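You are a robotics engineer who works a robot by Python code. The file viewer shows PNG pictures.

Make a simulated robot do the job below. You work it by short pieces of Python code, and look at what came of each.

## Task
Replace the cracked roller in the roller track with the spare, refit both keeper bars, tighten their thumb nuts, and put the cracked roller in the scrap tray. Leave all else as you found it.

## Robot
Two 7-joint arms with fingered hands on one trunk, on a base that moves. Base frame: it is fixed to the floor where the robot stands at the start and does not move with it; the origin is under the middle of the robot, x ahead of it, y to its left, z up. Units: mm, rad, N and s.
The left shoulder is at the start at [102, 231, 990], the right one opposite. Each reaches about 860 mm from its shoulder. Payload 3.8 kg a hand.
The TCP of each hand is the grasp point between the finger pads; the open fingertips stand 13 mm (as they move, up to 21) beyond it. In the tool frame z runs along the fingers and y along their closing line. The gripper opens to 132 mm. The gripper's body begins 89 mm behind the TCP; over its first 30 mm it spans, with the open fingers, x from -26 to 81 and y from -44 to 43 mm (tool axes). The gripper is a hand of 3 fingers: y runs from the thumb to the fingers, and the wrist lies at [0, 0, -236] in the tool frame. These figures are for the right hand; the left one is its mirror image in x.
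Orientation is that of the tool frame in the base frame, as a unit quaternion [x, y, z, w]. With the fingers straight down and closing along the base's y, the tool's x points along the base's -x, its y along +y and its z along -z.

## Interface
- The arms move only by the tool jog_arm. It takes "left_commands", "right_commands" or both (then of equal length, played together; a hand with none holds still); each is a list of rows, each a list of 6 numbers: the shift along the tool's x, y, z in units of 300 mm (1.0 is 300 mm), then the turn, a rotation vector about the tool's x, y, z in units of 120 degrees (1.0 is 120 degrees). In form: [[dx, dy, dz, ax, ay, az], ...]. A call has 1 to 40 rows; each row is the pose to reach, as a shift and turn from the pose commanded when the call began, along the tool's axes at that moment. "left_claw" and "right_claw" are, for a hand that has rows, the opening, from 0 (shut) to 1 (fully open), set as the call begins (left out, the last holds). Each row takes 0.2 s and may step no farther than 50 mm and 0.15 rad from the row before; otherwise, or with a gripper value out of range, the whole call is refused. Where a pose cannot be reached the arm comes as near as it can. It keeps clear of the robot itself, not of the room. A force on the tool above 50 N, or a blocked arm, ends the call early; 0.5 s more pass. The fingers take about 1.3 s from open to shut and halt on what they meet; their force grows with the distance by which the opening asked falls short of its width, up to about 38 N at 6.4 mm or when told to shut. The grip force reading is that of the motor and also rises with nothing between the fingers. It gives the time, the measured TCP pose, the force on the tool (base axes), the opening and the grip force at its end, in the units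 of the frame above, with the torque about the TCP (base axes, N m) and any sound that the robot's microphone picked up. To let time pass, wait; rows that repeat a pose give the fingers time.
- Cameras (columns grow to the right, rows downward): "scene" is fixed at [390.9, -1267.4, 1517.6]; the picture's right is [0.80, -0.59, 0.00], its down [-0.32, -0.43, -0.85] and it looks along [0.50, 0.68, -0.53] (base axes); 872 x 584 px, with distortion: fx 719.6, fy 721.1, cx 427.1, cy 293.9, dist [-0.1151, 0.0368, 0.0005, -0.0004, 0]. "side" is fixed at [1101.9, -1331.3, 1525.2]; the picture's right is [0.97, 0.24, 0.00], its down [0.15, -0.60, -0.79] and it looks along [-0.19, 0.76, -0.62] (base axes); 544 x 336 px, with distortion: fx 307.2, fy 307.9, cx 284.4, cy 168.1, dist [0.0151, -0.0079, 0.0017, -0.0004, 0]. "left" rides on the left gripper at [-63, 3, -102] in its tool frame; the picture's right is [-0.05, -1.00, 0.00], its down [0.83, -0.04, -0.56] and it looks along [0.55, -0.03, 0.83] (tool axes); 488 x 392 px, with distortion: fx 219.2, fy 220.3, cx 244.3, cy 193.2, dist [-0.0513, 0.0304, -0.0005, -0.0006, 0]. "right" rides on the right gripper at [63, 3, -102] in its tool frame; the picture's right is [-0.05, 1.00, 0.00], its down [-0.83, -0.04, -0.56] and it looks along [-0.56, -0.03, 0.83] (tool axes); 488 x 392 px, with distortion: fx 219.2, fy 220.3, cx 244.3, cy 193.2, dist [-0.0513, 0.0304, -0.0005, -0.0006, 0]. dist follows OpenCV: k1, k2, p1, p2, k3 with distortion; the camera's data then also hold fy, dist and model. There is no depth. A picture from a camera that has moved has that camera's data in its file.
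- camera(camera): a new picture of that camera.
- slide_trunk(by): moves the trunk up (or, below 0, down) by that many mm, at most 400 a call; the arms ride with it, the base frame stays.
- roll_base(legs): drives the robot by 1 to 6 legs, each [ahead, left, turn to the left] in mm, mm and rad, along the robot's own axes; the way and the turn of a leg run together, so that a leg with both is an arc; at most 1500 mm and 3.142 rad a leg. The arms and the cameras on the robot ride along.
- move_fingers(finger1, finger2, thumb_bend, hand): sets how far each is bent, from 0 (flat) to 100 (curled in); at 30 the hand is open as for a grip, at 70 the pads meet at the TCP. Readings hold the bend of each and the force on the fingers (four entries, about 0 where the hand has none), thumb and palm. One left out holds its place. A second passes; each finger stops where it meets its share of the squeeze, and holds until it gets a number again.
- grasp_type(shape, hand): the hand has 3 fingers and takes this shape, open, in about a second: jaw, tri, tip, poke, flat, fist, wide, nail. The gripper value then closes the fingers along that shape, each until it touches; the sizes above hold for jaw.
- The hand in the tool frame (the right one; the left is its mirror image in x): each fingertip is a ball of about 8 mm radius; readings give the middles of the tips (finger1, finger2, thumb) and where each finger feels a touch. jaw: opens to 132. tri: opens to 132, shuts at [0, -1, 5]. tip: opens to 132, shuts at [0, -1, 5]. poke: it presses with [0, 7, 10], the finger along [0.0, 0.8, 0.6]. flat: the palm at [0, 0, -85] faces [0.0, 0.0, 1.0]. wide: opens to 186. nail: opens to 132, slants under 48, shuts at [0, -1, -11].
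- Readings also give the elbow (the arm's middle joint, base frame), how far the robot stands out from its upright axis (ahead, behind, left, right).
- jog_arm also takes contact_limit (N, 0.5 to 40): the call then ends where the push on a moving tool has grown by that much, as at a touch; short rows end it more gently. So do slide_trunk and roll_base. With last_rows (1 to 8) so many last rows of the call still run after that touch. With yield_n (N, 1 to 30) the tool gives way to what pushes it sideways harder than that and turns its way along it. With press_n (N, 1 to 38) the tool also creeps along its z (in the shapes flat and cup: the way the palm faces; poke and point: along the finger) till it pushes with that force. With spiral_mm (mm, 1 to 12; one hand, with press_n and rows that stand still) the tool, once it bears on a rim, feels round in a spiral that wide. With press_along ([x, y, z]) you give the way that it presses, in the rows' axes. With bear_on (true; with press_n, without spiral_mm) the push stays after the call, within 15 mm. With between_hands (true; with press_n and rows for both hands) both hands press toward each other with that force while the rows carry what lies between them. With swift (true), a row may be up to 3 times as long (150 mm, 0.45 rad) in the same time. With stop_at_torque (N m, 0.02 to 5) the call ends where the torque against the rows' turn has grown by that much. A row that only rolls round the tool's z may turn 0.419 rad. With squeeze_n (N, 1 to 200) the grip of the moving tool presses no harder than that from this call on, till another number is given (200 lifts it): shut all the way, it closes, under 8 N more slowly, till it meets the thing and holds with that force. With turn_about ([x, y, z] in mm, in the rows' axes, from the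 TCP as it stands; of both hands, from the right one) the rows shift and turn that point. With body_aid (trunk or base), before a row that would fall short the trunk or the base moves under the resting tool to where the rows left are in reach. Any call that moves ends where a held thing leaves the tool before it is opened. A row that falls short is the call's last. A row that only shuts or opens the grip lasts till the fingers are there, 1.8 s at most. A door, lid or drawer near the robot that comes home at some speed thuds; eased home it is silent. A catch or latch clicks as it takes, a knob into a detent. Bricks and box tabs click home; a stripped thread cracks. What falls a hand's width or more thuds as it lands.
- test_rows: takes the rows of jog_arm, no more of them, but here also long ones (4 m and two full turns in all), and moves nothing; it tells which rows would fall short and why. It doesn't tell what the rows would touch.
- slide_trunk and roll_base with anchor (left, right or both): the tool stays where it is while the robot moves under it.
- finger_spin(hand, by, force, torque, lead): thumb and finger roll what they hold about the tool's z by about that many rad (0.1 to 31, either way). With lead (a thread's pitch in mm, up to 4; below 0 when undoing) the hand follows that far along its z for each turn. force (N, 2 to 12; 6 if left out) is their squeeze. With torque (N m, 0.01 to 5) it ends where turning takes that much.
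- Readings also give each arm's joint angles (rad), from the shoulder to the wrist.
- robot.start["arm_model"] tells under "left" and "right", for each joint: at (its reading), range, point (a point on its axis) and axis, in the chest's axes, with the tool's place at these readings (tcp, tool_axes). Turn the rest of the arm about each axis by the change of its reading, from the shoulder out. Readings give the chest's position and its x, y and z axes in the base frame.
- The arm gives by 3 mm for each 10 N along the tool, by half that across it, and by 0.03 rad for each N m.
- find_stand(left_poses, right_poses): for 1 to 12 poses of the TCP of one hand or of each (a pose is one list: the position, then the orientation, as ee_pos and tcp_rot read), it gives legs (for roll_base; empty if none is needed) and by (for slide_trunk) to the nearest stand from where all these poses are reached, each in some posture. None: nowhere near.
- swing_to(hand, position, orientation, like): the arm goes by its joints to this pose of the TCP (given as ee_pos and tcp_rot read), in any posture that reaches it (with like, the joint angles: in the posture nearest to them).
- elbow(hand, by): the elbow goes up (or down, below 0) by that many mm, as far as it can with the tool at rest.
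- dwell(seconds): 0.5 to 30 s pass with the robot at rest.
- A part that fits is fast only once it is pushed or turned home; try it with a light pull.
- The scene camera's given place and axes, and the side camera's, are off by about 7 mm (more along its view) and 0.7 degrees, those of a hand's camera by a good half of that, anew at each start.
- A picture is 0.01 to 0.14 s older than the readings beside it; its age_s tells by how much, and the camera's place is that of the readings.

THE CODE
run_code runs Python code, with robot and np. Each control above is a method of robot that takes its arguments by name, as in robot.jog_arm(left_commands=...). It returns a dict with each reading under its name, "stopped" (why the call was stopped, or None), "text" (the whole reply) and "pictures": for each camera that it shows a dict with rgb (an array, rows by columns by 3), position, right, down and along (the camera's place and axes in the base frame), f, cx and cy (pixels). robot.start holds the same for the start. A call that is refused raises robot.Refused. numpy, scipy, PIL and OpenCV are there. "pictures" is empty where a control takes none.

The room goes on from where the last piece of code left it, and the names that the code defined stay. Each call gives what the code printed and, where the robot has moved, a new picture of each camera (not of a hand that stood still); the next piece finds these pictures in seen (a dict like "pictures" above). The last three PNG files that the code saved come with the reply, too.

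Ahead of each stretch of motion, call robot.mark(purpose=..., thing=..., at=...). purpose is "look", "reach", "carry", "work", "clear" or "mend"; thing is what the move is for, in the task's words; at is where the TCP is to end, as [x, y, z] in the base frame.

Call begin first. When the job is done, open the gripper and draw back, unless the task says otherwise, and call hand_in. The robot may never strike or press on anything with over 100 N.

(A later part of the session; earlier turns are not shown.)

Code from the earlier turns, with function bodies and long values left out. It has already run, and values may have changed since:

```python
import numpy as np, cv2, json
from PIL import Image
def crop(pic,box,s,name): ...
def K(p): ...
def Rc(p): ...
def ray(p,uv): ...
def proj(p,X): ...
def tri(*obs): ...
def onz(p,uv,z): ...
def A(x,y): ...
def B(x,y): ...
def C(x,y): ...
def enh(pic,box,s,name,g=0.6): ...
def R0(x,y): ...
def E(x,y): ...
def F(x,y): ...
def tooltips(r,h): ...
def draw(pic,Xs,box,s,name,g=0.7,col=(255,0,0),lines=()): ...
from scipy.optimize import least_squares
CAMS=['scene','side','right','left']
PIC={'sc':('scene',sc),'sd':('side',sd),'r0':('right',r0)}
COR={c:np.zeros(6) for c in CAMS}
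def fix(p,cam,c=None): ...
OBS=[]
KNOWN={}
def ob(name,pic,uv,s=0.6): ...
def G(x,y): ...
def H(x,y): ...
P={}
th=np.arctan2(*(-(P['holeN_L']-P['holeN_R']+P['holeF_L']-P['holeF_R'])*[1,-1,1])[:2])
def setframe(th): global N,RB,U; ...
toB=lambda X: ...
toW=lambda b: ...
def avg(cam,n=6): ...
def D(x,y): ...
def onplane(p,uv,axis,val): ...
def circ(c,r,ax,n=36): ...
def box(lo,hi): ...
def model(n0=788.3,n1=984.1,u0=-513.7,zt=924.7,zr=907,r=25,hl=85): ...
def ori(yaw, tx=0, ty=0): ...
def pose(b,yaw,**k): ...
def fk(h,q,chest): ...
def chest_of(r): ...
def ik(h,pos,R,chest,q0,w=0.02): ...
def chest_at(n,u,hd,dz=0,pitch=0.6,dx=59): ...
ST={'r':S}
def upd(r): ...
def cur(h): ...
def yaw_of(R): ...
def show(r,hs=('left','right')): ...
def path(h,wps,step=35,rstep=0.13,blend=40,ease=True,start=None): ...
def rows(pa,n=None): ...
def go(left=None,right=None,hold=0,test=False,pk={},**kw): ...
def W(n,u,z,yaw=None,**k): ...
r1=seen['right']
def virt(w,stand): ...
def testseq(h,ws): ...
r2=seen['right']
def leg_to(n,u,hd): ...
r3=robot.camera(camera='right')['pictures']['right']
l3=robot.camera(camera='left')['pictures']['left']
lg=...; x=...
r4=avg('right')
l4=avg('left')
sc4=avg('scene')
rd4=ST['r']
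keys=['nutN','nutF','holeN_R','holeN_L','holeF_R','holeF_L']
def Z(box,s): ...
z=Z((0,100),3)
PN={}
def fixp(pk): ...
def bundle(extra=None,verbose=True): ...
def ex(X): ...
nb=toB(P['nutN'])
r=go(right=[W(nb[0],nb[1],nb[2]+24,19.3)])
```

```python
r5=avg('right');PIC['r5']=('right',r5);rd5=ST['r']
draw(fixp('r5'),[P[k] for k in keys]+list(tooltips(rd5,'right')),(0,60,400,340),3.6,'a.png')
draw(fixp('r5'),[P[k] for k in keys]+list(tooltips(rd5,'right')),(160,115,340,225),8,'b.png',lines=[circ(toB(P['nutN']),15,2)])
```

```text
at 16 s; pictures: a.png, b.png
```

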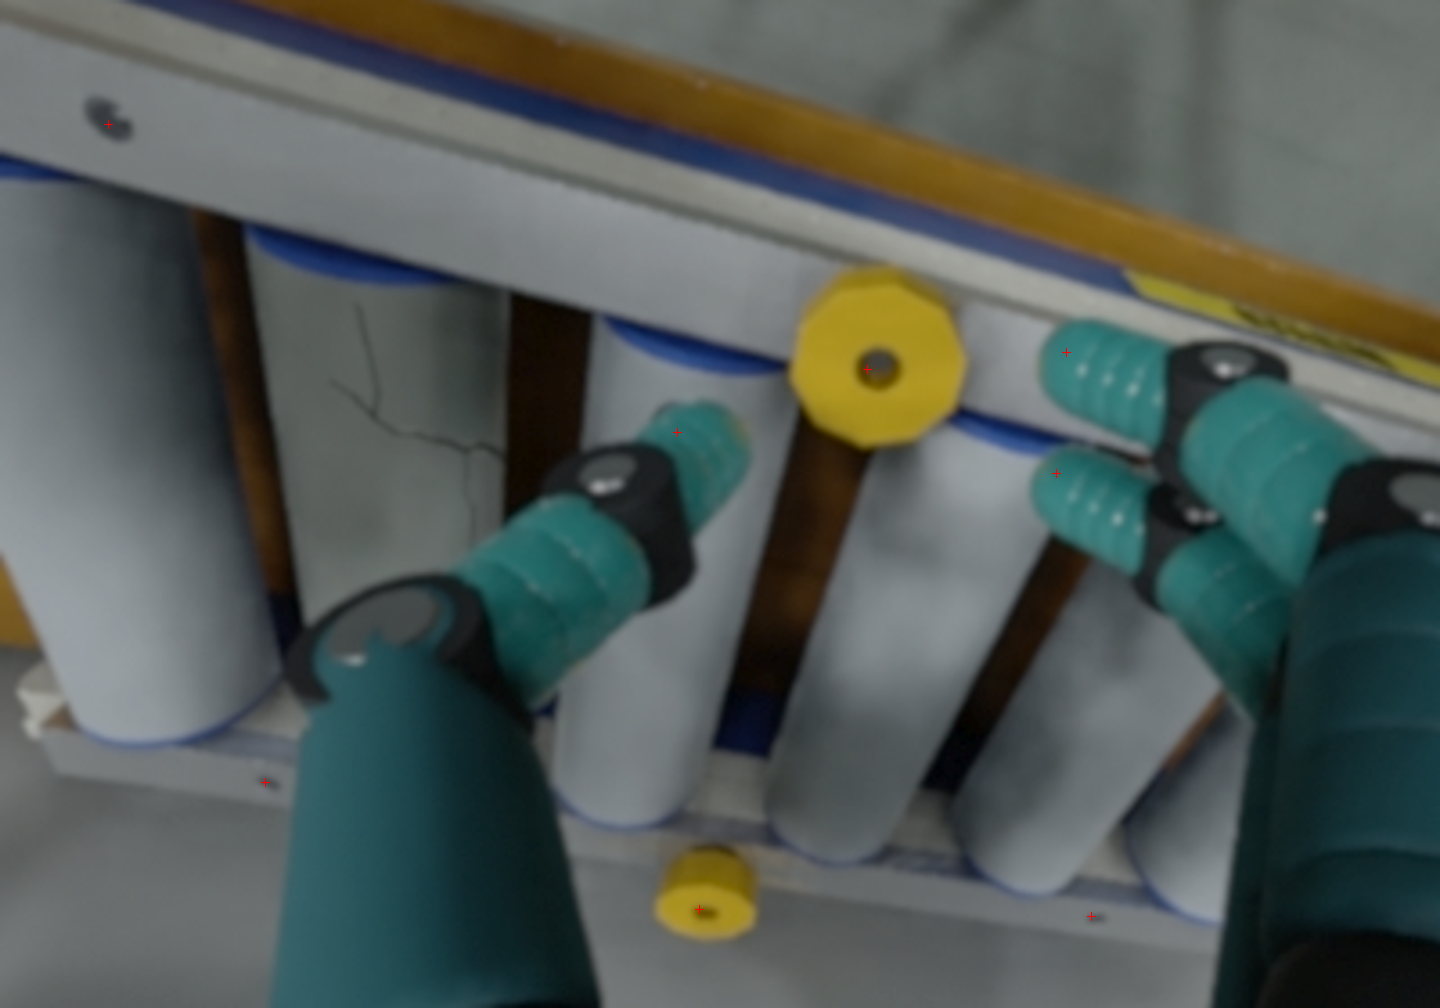

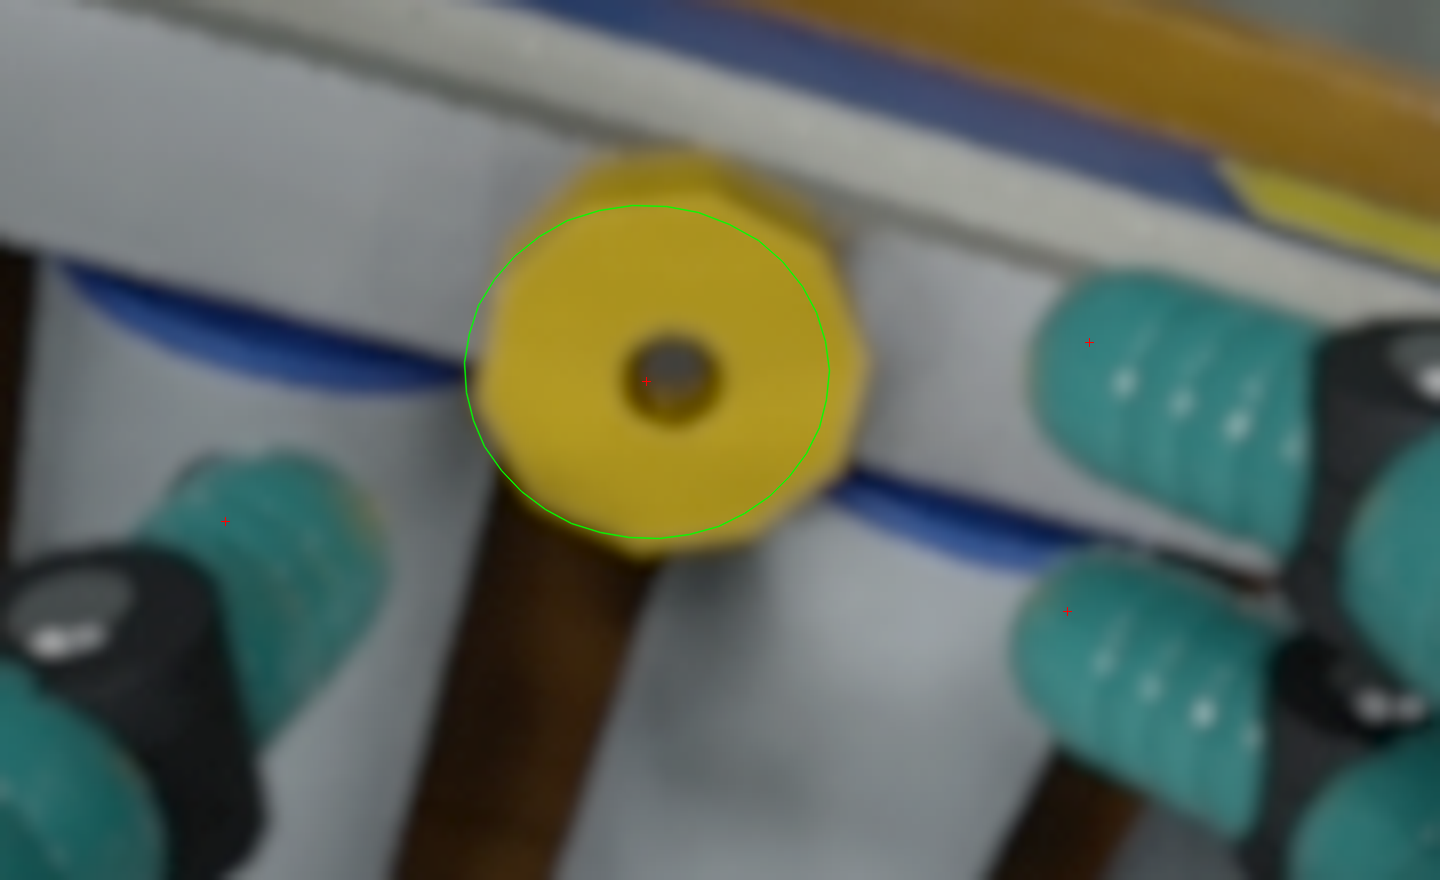

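```python
import inspect
z=Z((0,60),3.6);ob('nutF','r5',z(706,912),.4);ob('holeN_R','r5',z(109,118),.5);ob('holeF_R','r5',z(269,783),.4);ob('holeF_L','r5',z(1095,917),.4)
z=Z((160,115),8);ob('nutN','r5',z(672,381),.3)
t=tooltips(rd5,'right');KNOWN.update(r5a=t[0],r5b=t[1],r5c=t[2])
ob('r5a','r5',z(1135,372),1.2);ob('r5b','r5',z(1103,640),1.2);ob('r5c','r5',z(285,550),2)
bundle(ex)
for k in keys:print(k,toB(P[k]))
print(PN)
draw(fixp('l4'),list(tooltips(rd4,'left')),(150,120,350,240),7,'a.png')
draw(fixp('r5'),[P[k] for k in keys]+list(tooltips(rd5,'right')),(160,115,340,225),8,'b.png',lines=[circ(toB(P['nutN']),16,2),circ(toB(P['nutN'])-[0,0,10],16,2)])
draw(fix(sc4,'scene'),list(tooltips(rd4,'right'))+list(tooltips(rd4,'left')),(170,80,380,220),7,'c.png')
```

```text
cost 27.076488239628304 {'scene': array([  0.7,   0.8, -12.8,  -8.5,  -2.8,   8.2]), 'side': array([-0.2, -1.1,  1.6,  3.7, -0.5,  1.1]), 'right': array([-0.7, -1.1, -4.2,  1.3, -4. ,  1.4]), 'left': array([ 0.3, -0.2,  7.4,  6. , -1.7, -3.3])}
nutN [ 788.1 -516.5  942.4]
nutF [ 983.8 -516.9  942.5]
holeN_R [ 787.9 -656.7  924.5]
holeN_L [ 788.2 -375.9  924.5]
holeF_R [ 984.1 -656.9  924.6]
holeF_L [ 983.4 -377.   924.5]
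{'r0': array([-0.2,  0.1,  0.2,  0.2, -1. ,  0.4]), 'r4': array([ 0.8, -0.2, -0.8,  0.7,  0.4,  0.6]), 'l4': array([ 0. , -0. ,  0.1,  0.7, -0.2, -0.4]), 'r3': array([ 0.1,  0.1,  0. , -0.4,  0.3, -0.4]), 'r5': array([-0.7, -0.1,  0.4, -0.3, -0.2, -0.4])}
at 16 s; pictures: a.png, b.png, c.png
```

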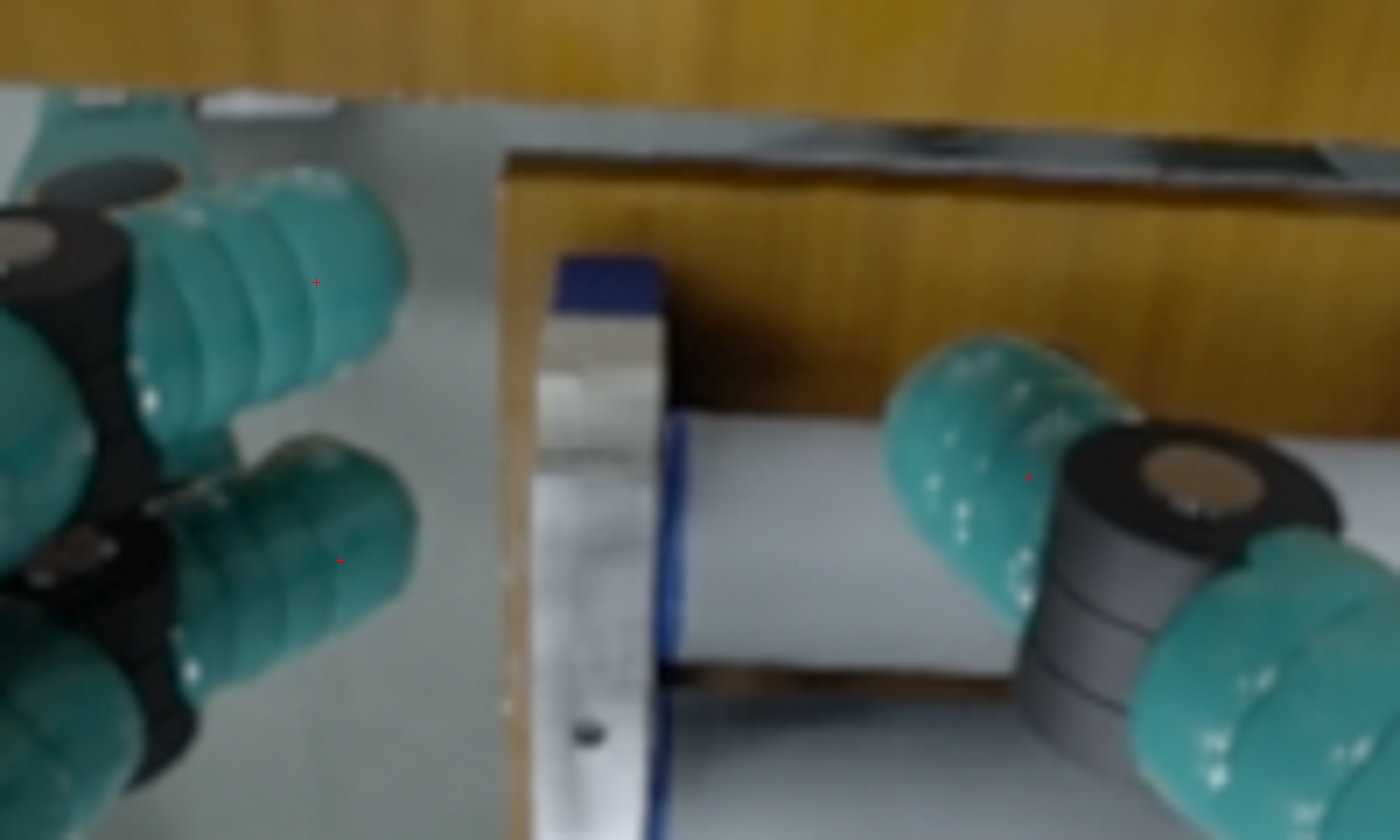

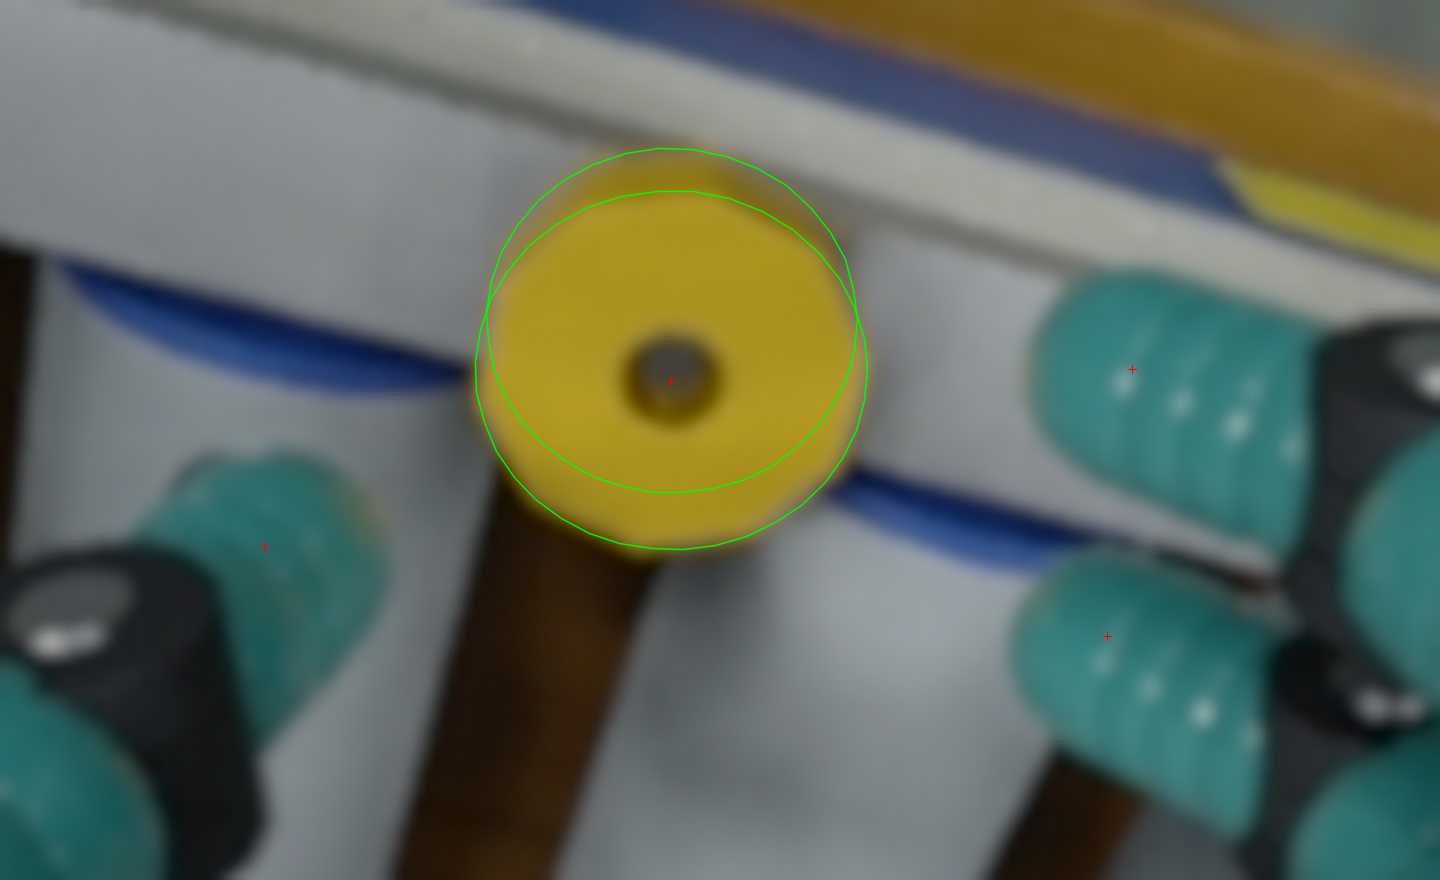

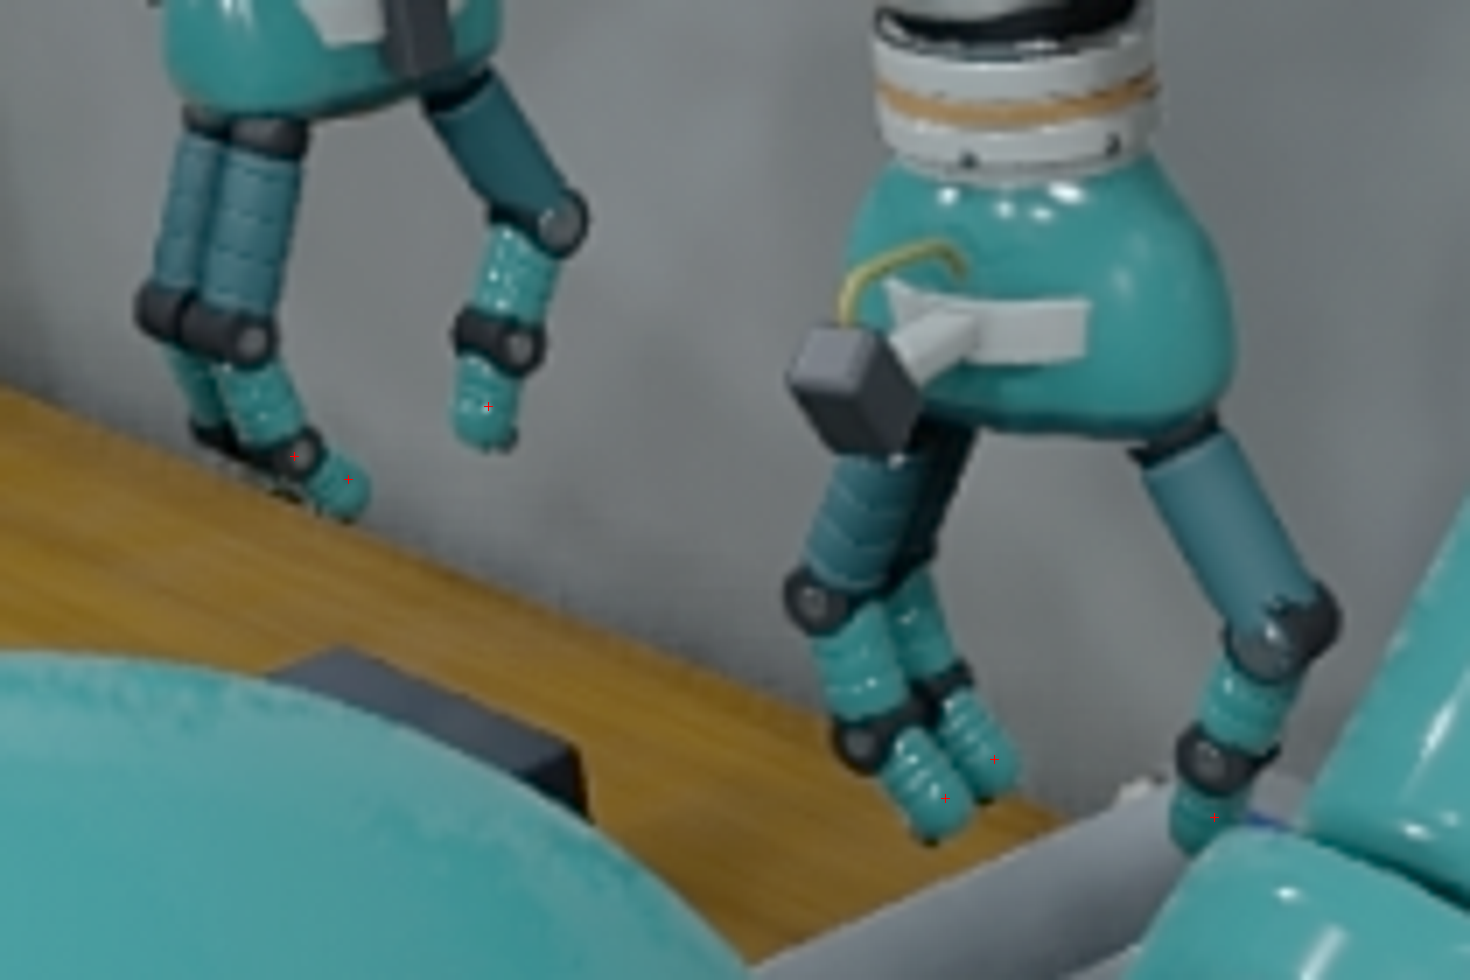

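```python
PIC['sc4']=('scene',sc4)
t=tooltips(rd4,'right');tl4=tooltips(rd4,'left');KNOWN.update(r4a=t[0],r4b=t[1],r4c=t[2],l4a=tl4[0],l4b=tl4[1],l4c=tl4[2])
z=Z((170,80),7);ob('r4a','sc4',z(941,809),.8);ob('r4b','sc4',z(990,769),.8);ob('l4b','sc4',z(342,490),.8);ob('l4c','sc4',z(485,418),1)
z=Z((150,120),7);ob('l4a','l4',z(312,265),1.2);ob('l4b','l4',z(330,525),1.2);ob('l4c','l4',z(985,432),2)
bundle(ex)
for k in keys:print(k,toB(P[k]))
print(PN, toB(P['footN']),toB(P['tabc']))
```

```text
cost 34.91505161492668 {'scene': array([  0.9,   0.8, -14.1,  -7.4,  -2.5,   9.4]), 'side': array([-1.1, -0.8,  0.6,  4.7,  0.4,  0.8]), 'right': array([-1.3, -0.5, -6.1,  0.7, -4.3,  2. ]), 'left': array([ 1.7,  2.4,  4. ,  9.8, -4.2, -0.8])}
nutN [ 787.9 -517.3  944.3]
nutF [ 983.8 -517.8  944.4]
holeN_R [ 787.6 -657.6  926.4]
holeN_L [ 788.5 -376.6  926.4]
holeF_R [ 984.  -657.9  926.5]
holeF_L [ 983.7 -377.8  926.4]
{'r0': array([-0.1,  0.1,  0.2,  0.2, -0.9,  0.6]), 'r4': array([ 0.7, -0.1, -0.9,  0.6,  0.3,  0.6]), 'l4': array([ 0.1,  0.1,  0.1,  0.9, -0.5, -0.1]), 'r3': array([ 0.1,  0.1,  0. , -0.4,  0.4, -0.4]), 'r5': array([-0.8, -0.1,  0.3, -0.3, -0.4, -0.5])} [ 778.6 -731.4  861.1] [ 451.7 -268.2  855.7]
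at 16 s; pictures: none, as the robot has not moved
```

```python
nb=toB(P['nutN'])
r=go(right=[W(nb[0],nb[1],943.6,19.3)],pk=dict(step=8))
r6=avg('right',3);PIC['r6']=('right',r6);rd6=r
robot.mark(purpose='work',thing='near thumb nut',at=list(map(float,P['nutN'])))
r=robot.finger_spin(hand='right',by=-6.28,lead=-1.5,force=8);show(r,['right']);print(r['text'][-700:])
r7=avg('right',3);PIC['r7']=('right',r7)
for k,f in (('r6','a.png'),('r7','b.png')):
    draw(fixp(k),[P['nutN']],(160,115,340,245),7,f,lines=[circ(toB(P['nutN']),16,2),circ(toB(P['nutN'])-[0,0,10],16,2)])
```

```text
t 17.0 stopped: None
  right B [ 786.2 -518.5  944.3] yaw 19.3 tilt [-0.3 -0.2] F [ 0.4  0.7 -0.9] M [0.03, -0.01, 0.01] w 44.7 gf 0.0
    tips [[10.8, 30.9, 5.1], [-11.6, 30.9, 5.1], [0.0, -32.3, 4.5]] ff [0.1, 0.0, 0.0, 0.0, 0.0, 0.0] q [2.513, 0.496, -1.639, 1.826, -1.082, 1.215, 2.941]
   {"right joints allow a turn about the tool's z of": [0.524, -6.109]}
   t 41.0 stopped: None
  right B [ 788.7 -517.3  946.2] yaw -161.2 tilt [-0.1 -0.2] F [ 0.1  0.8 -1. ] M [0.01, -0.01, -0.01] w 31.0 gf 0.1
    tips [[11.7, 24.2, 5.1], [-12.1, 24.5, 5.4], [-0.2, -24.6, 3.5]] ff [0.0, 0.0, 0.1, 0.0, 0.1, 0.0] q [2.145, 0.438, -1.23, 1.815, -1.386, 1.616, -0.052]
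   {'left_mean force': [0.05, -0.03, -0.34], 'right_mean force': [0.04, 0.24, -0.12], 'fingers rolled': -6.283, 'strokes': 3}
   .0]
right_mean force: [0.04, 0.24, -0.12]
right_moment: [0.01, -0.01, -0.01]
right_width: 31.0
right_gripper_force: 0.1
right_shape: tip
right_bend: [60.0, 60.0, 61.0]
right_finger forces: [0.0, 0.0, 0.1, 0.0, 0.1, 0.0]
right_fingertips: [[11.7, 24.2, 5.1], [-12.1, 24.5, 5.4], [-0.2, -24.6, 3.5]]
right_joint angles: [2.145, 0.438, -1.23, 1.815, -1.386, 1.616, -0.052]
right_elbow: [994.0, -609.1, 1165.1]
trunk travel left (down, up): [-397.0, 85.0]
robot x, y, heading: [565.5, -500.8, 0.211]
stands out: [463.0, 280.0, 615.0, 301.0]
chest position: [600.2, -494.8, 1097.1]
chest axes: [[0.8919, 0.1895, -0.4105], [-0.2078, 0.9782, 0.0], [0.4016, 0.0853, 0.9118]]
fingers rolled: -6.283
strokes: 3
at 41 s; pictures: scene, right, side, a.png, b.png
```

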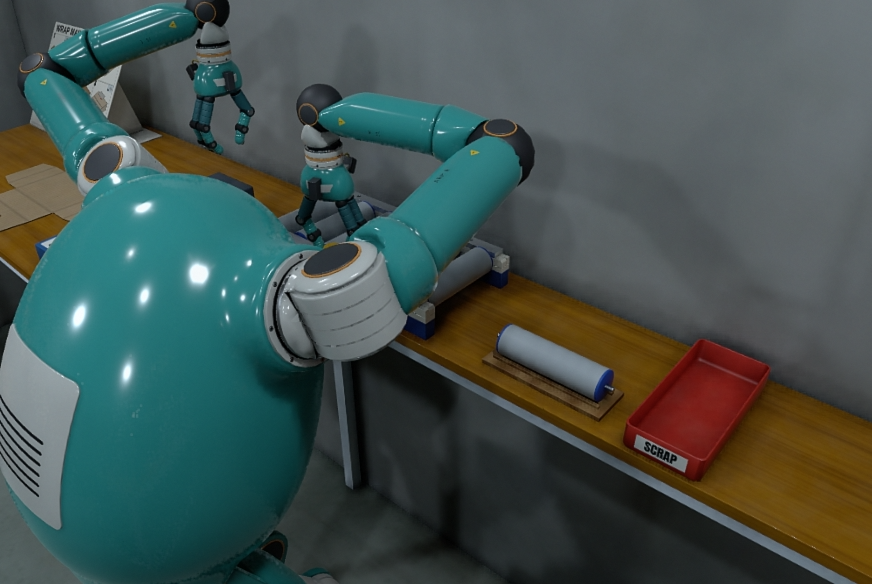

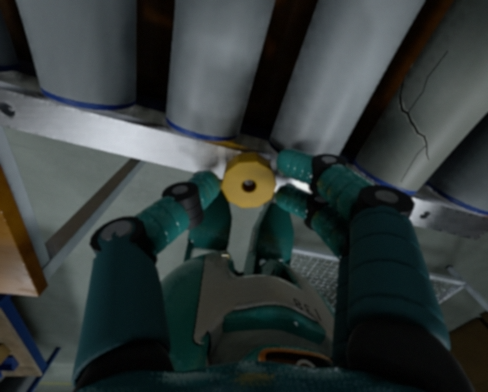

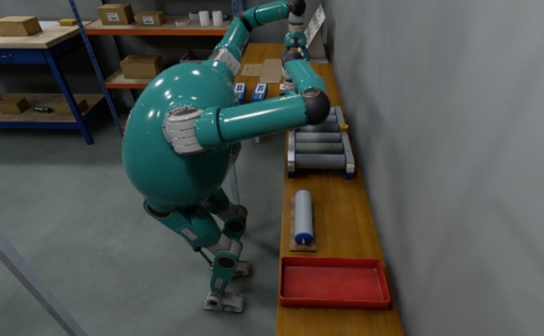

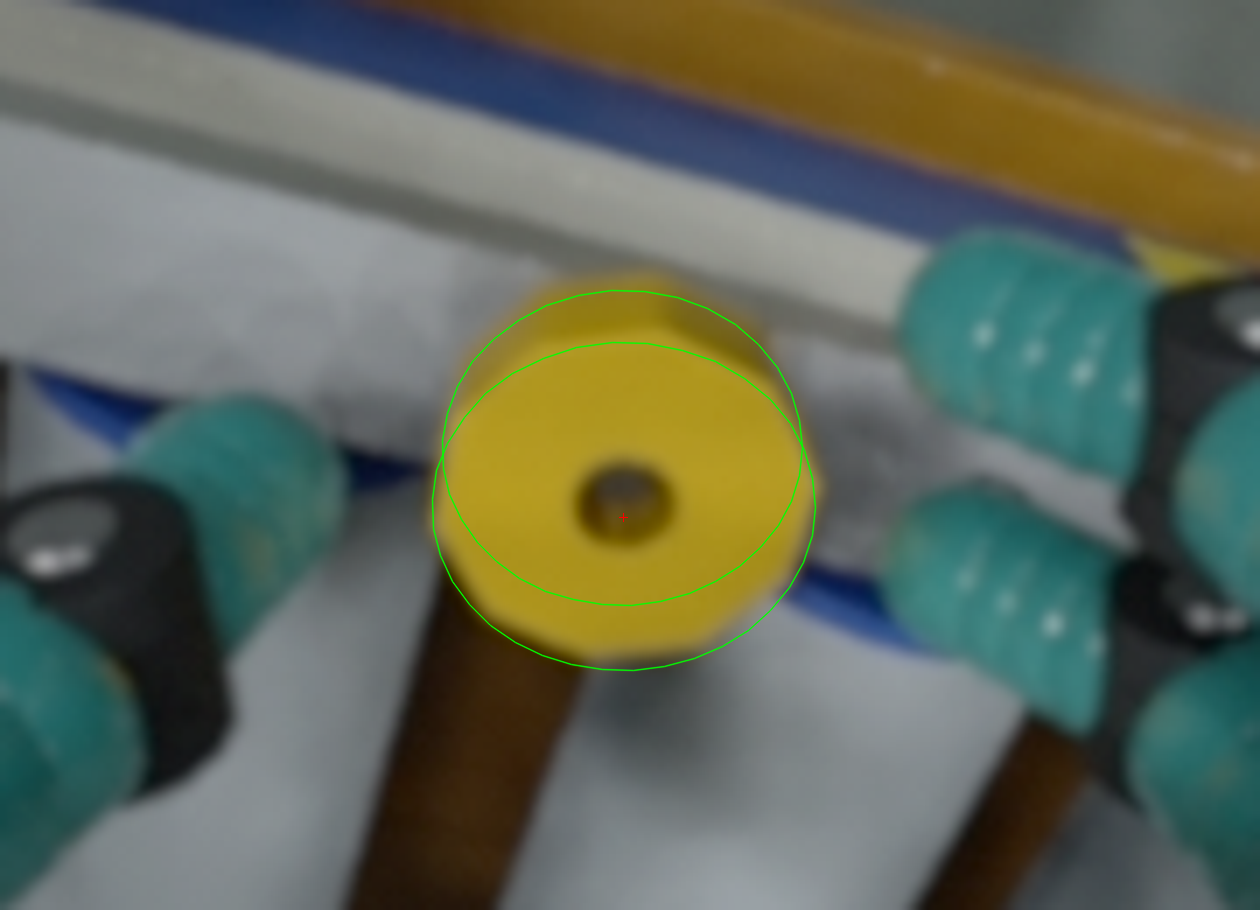

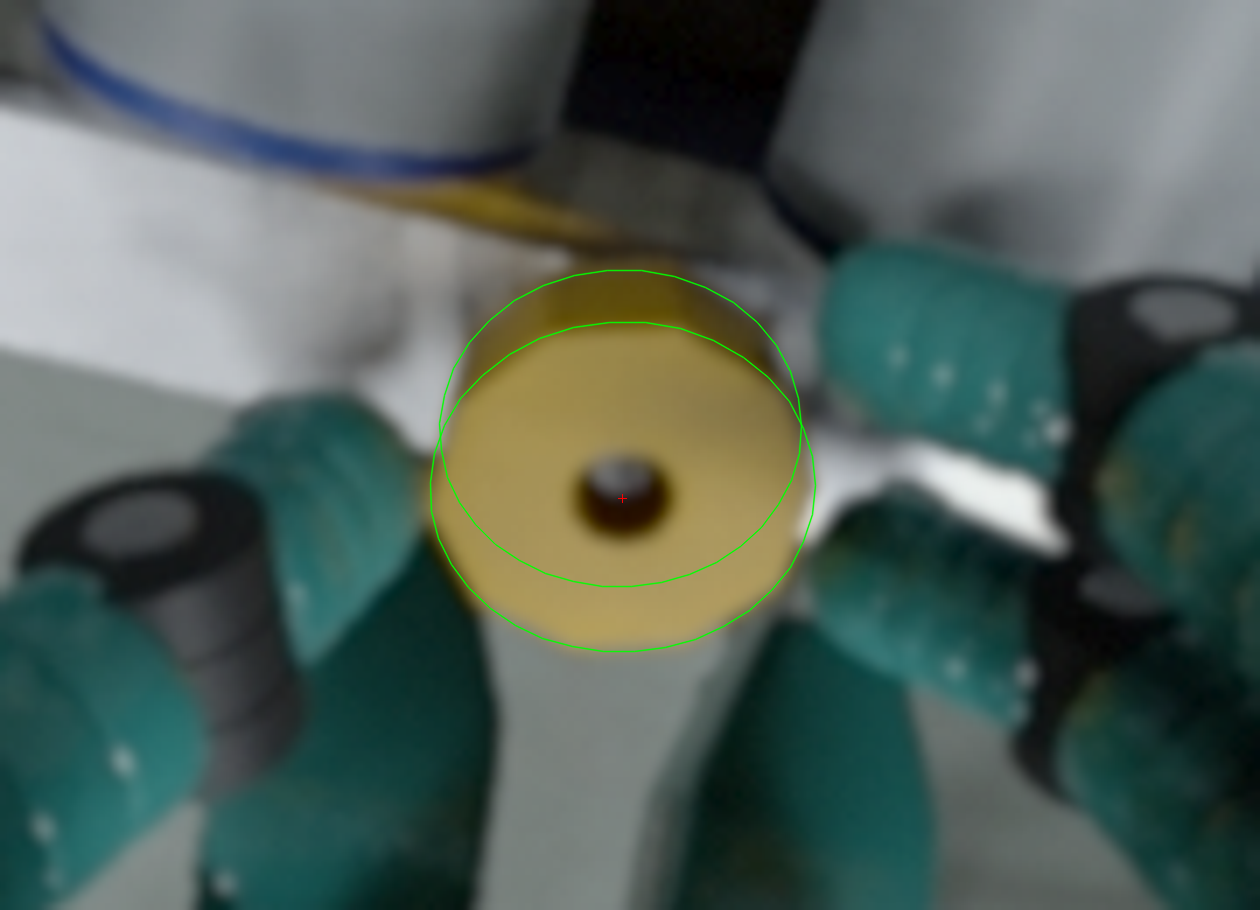

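```python
l7=avg('left');sd7=avg('side')
def side_by(ps,box,s,name,g=.7):
    ims=[np.array(Image.fromarray((255*(p['rgb']/255.)**g).astype(np.uint8)).crop(box).resize((int((box[2]-box[0])*s),int((box[3]-box[1])*s)),Image.BICUBIC)) for p in ps]
    Image.fromarray(np.hstack(ims)).save(name)
side_by([l4,l7],(200,255,270,335),10,'a.png')
side_by([r6,r7],(234,172,264,202),24,'b.png')
print(ST['r']['text'][:300])
```

```text
clock: 41.0
left_ee_pos: [829.8, -55.3, 1061.2]
left_tcp_rot: [0.776, -0.631, -0.002, 0.001]
left_ft_force: [-0.2, 0.0, 0.2]
left_mean force: [0.05, -0.03, -0.34]
left_moment: [0.01, 0.01, -0.02]
left_width: 36.9
left_gripper_force: 0.1
left_shape: jaw
left_bend: [59.0, 59.0, 59.0]
left_finger force
at 41 s; pictures: a.png, b.png
```

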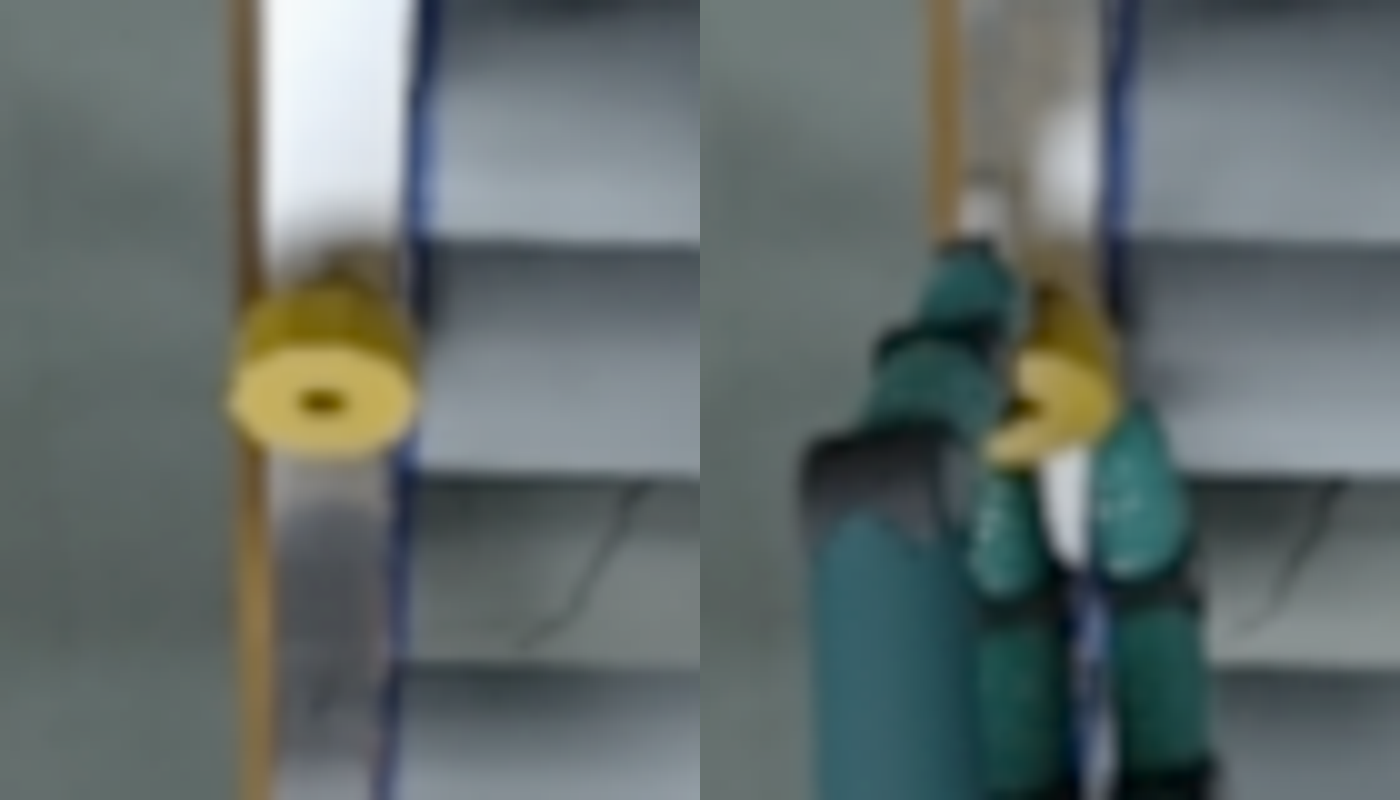

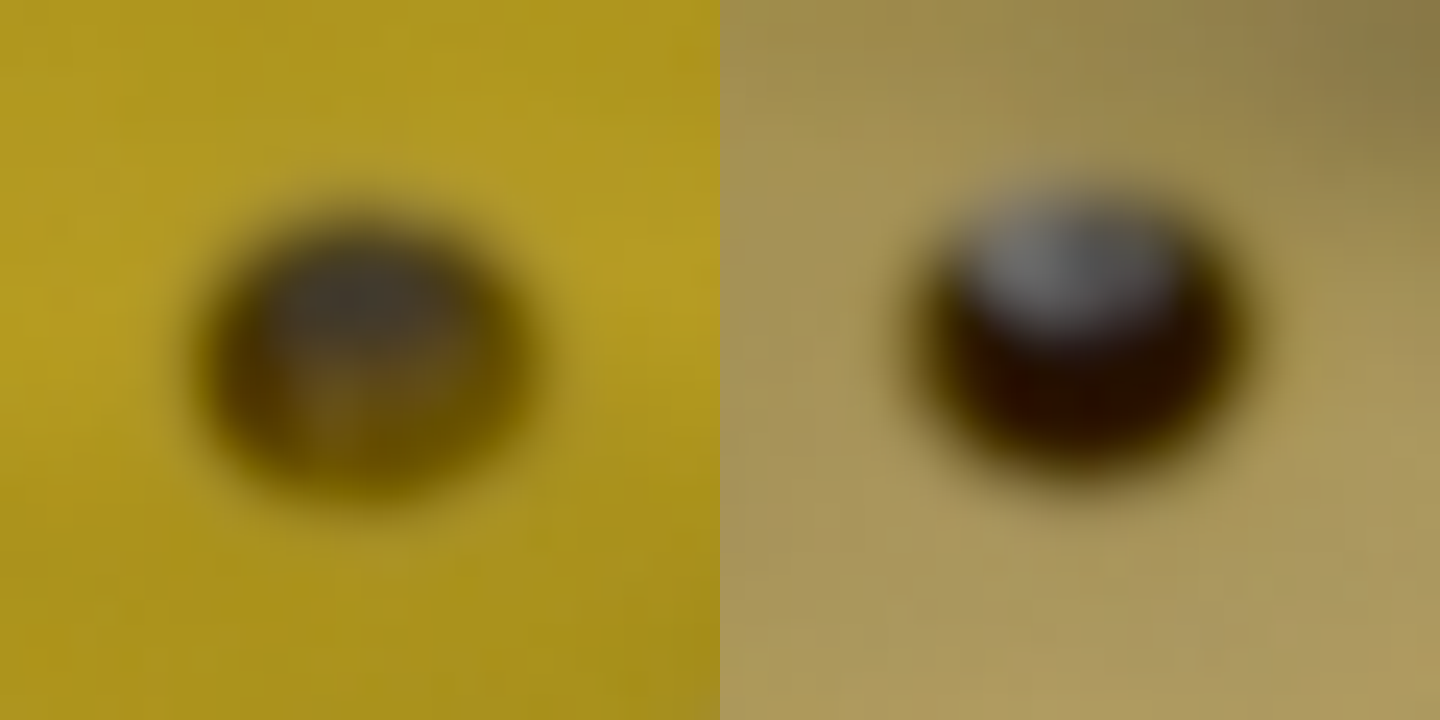

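```python
z=Z((160,115),7);ob('nutN','r6',z(625,503),.3)
r=robot.finger_spin(hand='right',by=-18.85,lead=-1.0,force=8);show(r,['right']);print(r['text'][:60],'...',r['text'][-200:])
r8=avg('right',3);PIC['r8']=('right',r8);l8=avg('left')
side_by([l7,l8],(200,255,270,335),10,'a.png')
side_by([r7,r8],(204,142,294,232),8,'b.png')
```

```text
t 115.2 stopped: None
  right B [ 788.3 -516.   948.1] yaw -10.8 tilt [ 0.2 -0.2] F [ 1.2 -0.4 -0.1] M [0.02, 0.02, -0.01] w 30.3 gf 0.0
    tips [[12.4, 23.9, 6.4], [-12.1, 24.5, 5.4], [0.1, -25.2, 4.9]] ff [0.0, 0.0, 0.1, 0.0, 0.0, 0.1] q [2.028, 0.389, -1.107, 1.817, -1.482, 1.751, -2.656]
   {'left_mean force': [-0.11, 0.23, 0.07], 'right_mean force': [0.06, 0.04, -0.18], 'fingers rolled': -18.326, 'strokes': 7}
   clock: 115.2
left_ee_pos: [830.0, -54.6, 1060.4]
left_tcp_ro ... s out: [461.0, 280.0, 615.0, 303.0]
chest position: [599.4, -494.4, 1099.0]
chest axes: [[0.8938, 0.1899, -0.4063], [-0.2078, 0.9782, 0.0], [0.3974, 0.0844, 0.9137]]
fingers rolled: -18.326
strokes: 7
at 115 s; pictures: scene, right, side, a.png, b.png
```

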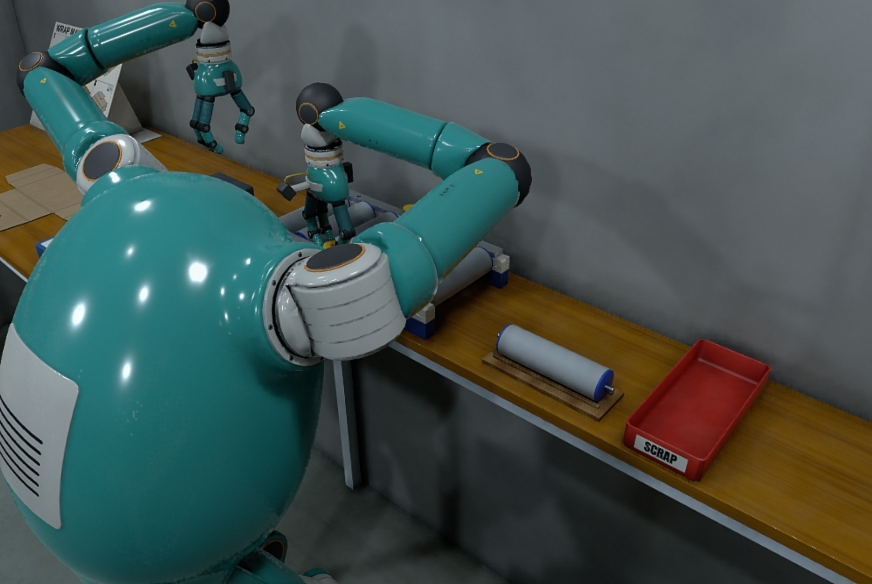

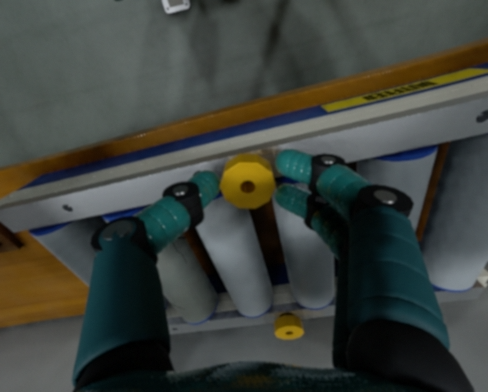

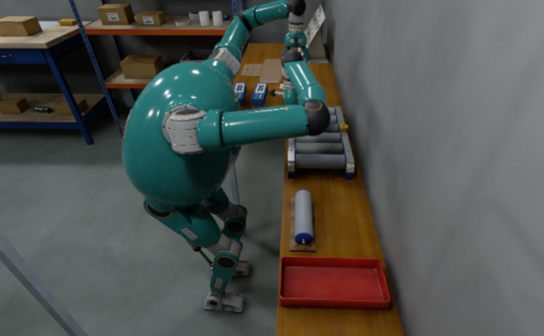

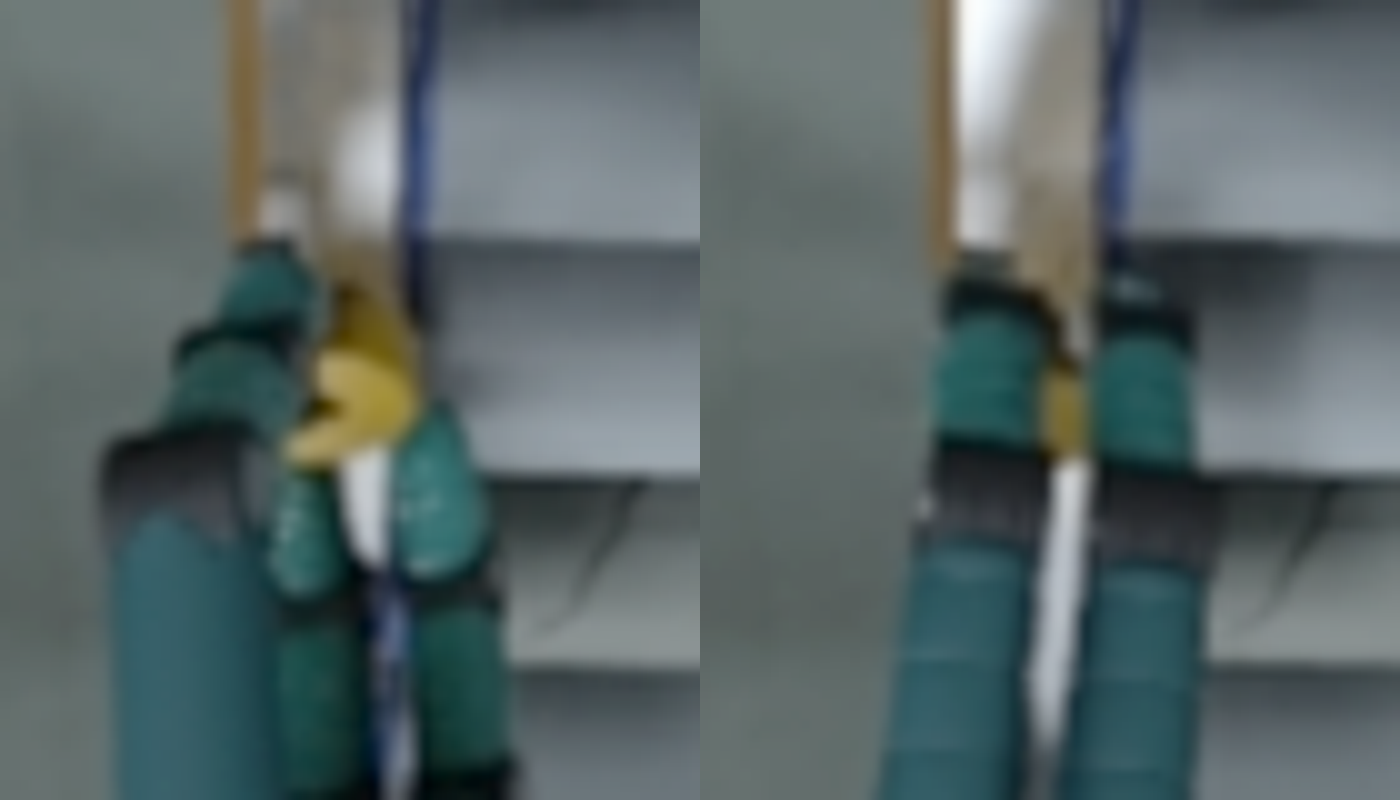

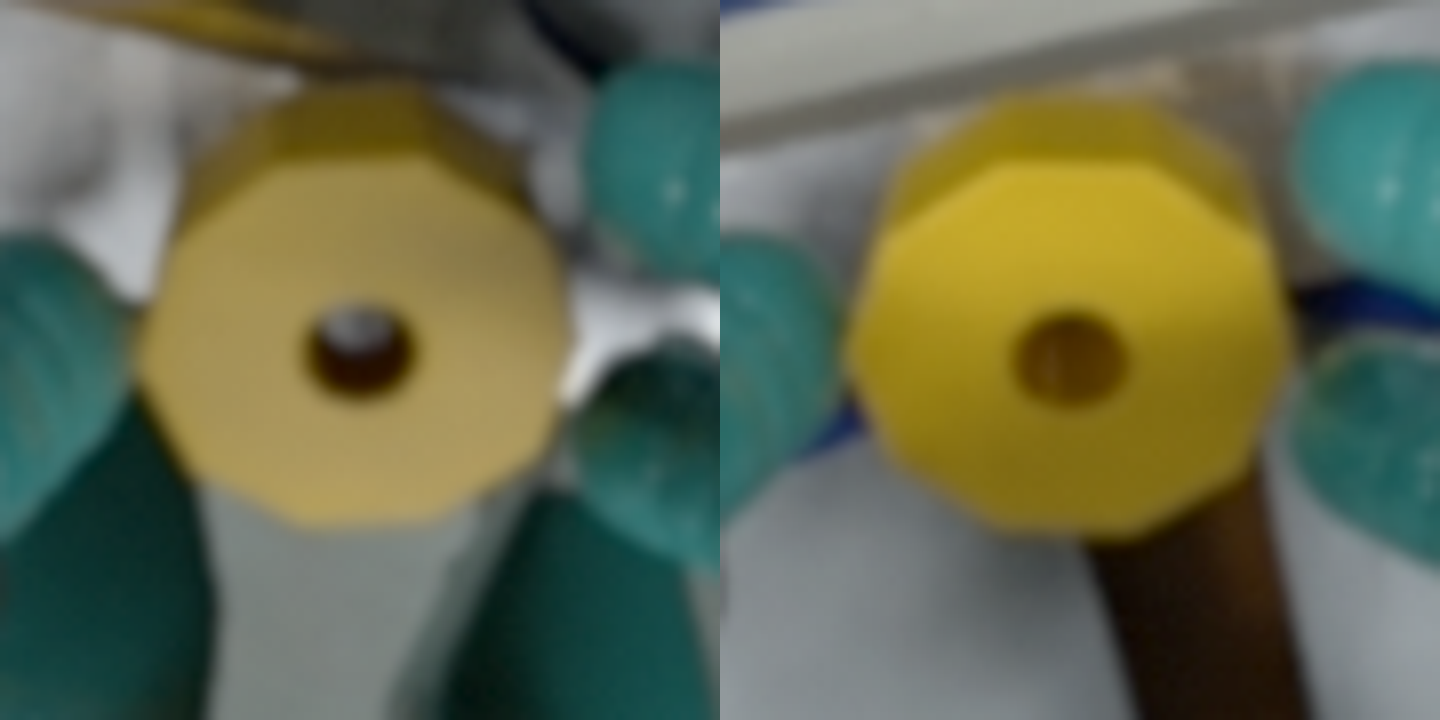

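```python
def rel(h,rs,quiet=False,**kw):
    # rs: rows of [dx,dy,dz mm, ax,ay,az rad] in tool axes
    a=np.array(rs,float);a[:,:3]/=300;a[:,3:]/=np.radians(120)
    r=robot.jog_arm(**{h+'_commands':a.tolist()},**kw)
    if quiet:upd(r)
    else:show(r,[h])
    return r
def ramp(n):
    k=np.arange(1,n+1);v=np.minimum(1,np.minimum(k,n+1-k)/2.);return np.cumsum(v)/v.sum()
def nrows(a):return max(2,int(np.ceil(abs(a)/0.41))+1)
def stroke(a,dz,pull=0,sq=8,hold=2,**kw):
    rs=[[0]*6]+[[0,0,s*(dz-pull),0,0,s*a] for s in ramp(nrows(a))]
    return rel('right',rs+[rs[-1]]*hold,right_claw=0,squeeze_n=sq,**kw)
def back(a,dz=0,w=38,**kw):
    rs=[[0]*6]+[[0,0,s*dz,0,0,s*a] for s in ramp(nrows(a))]
    return rel('right',rs,right_claw=w/132,**kw)
def nutpix(p,win=(215,150,285,225)):
    # centre of the dark bore within the yellow top
    a=p['rgb'][win[1]:win[3],win[0]:win[2]].astype(float);Y=(a[...,0]+a[...,1])/2-a[...,2]
    m=(Y>0.5*np.percentile(Y,90)).astype(np.uint8);ys,xs=np.nonzero(m);cx,cy=xs.mean(),ys.mean()+3
    L=a[...,0]+a[...,1];yy,xx=np.mgrid[:L.shape[0],:L.shape[1]]
    for _ in range(6):
        d=np.hypot(xx-cx,yy-cy);ring=(d>10)&(d<14)
        A_=np.c_[xx[ring],yy[ring],np.ones(ring.sum())];c=np.linalg.lstsq(A_,L[ring],rcond=None)[0];bg=c[0]*xx+c[1]*yy+c[2]
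        w=np.clip((1-L/bg-.12)/.15,0,1)*(d<11);cx,cy=(w*xx).sum()/w.sum(),(w*yy).sum()/w.sum()
    return np.array([cx+win[0],cy+win[1]])
for p in (r6,r7,r8):print(np.round(nutpix(p),2).tolist())
print(z(625,503),z(623,496))
r=back(5.3)
r=stroke(-5.3,-0.9,pull=1.2)
```

```text
[248.72, 186.45]
[248.61, 185.83]
[247.37, 186.53]
(248.85714285714286, 186.42857142857144) (248.57142857142856, 185.42857142857144)
t 118.9 stopped: None
  right B [ 786.5 -517.7  947.7] yaw 45.3 tilt [ 0.1 -0.2] F [-0.3 -0.3  0.3] M [0.04, 0.01, 0.01] w 35.7 gf 0.0
    tips [[12.2, 27.8, 5.5], [-12.9, 28.4, 6.1], [0.7, -27.9, 5.3]] ff [0.1, 0.0, 0.0, 0.0, 0.1, 0.0] q [2.393, 0.489, -1.51, 1.819, -1.192, 1.333, 2.552]
   {"right joints allow a turn about the tool's z of": [0.873, -5.585]}
   t 122.9 stopped: None
  right B [ 786.9 -517.1  949.9] yaw -10.7 tilt [0.1 0.1] F [0.1 0.2 0.3] M [-0.0, -0.01, 0.01] w 22.9 gf 7.9
    tips [[11.8, 18.1, 5.1], [-12.5, 16.7, 5.0], [0.6, -22.2, 4.7]] ff [5.0, 4.3, 0.0, 0.0, 7.7, 0.0] q [2.059, 0.407, -1.14, 1.817, -1.452, 1.71, -2.667]
   {'left_mean force': [-0.31, 0.15, 0.08], 'right_mean force': [0.54, 0.51, 0.37], 'right_touch': [[7.8, 14.7, 6.3], [-8.1, 11.6, 5.9], [0.1, -16.1, 3.6]], "right joints allow a turn about the tool's z of": [6.283, -0.349]}
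at 123 s; pictures: scene, right, side
```

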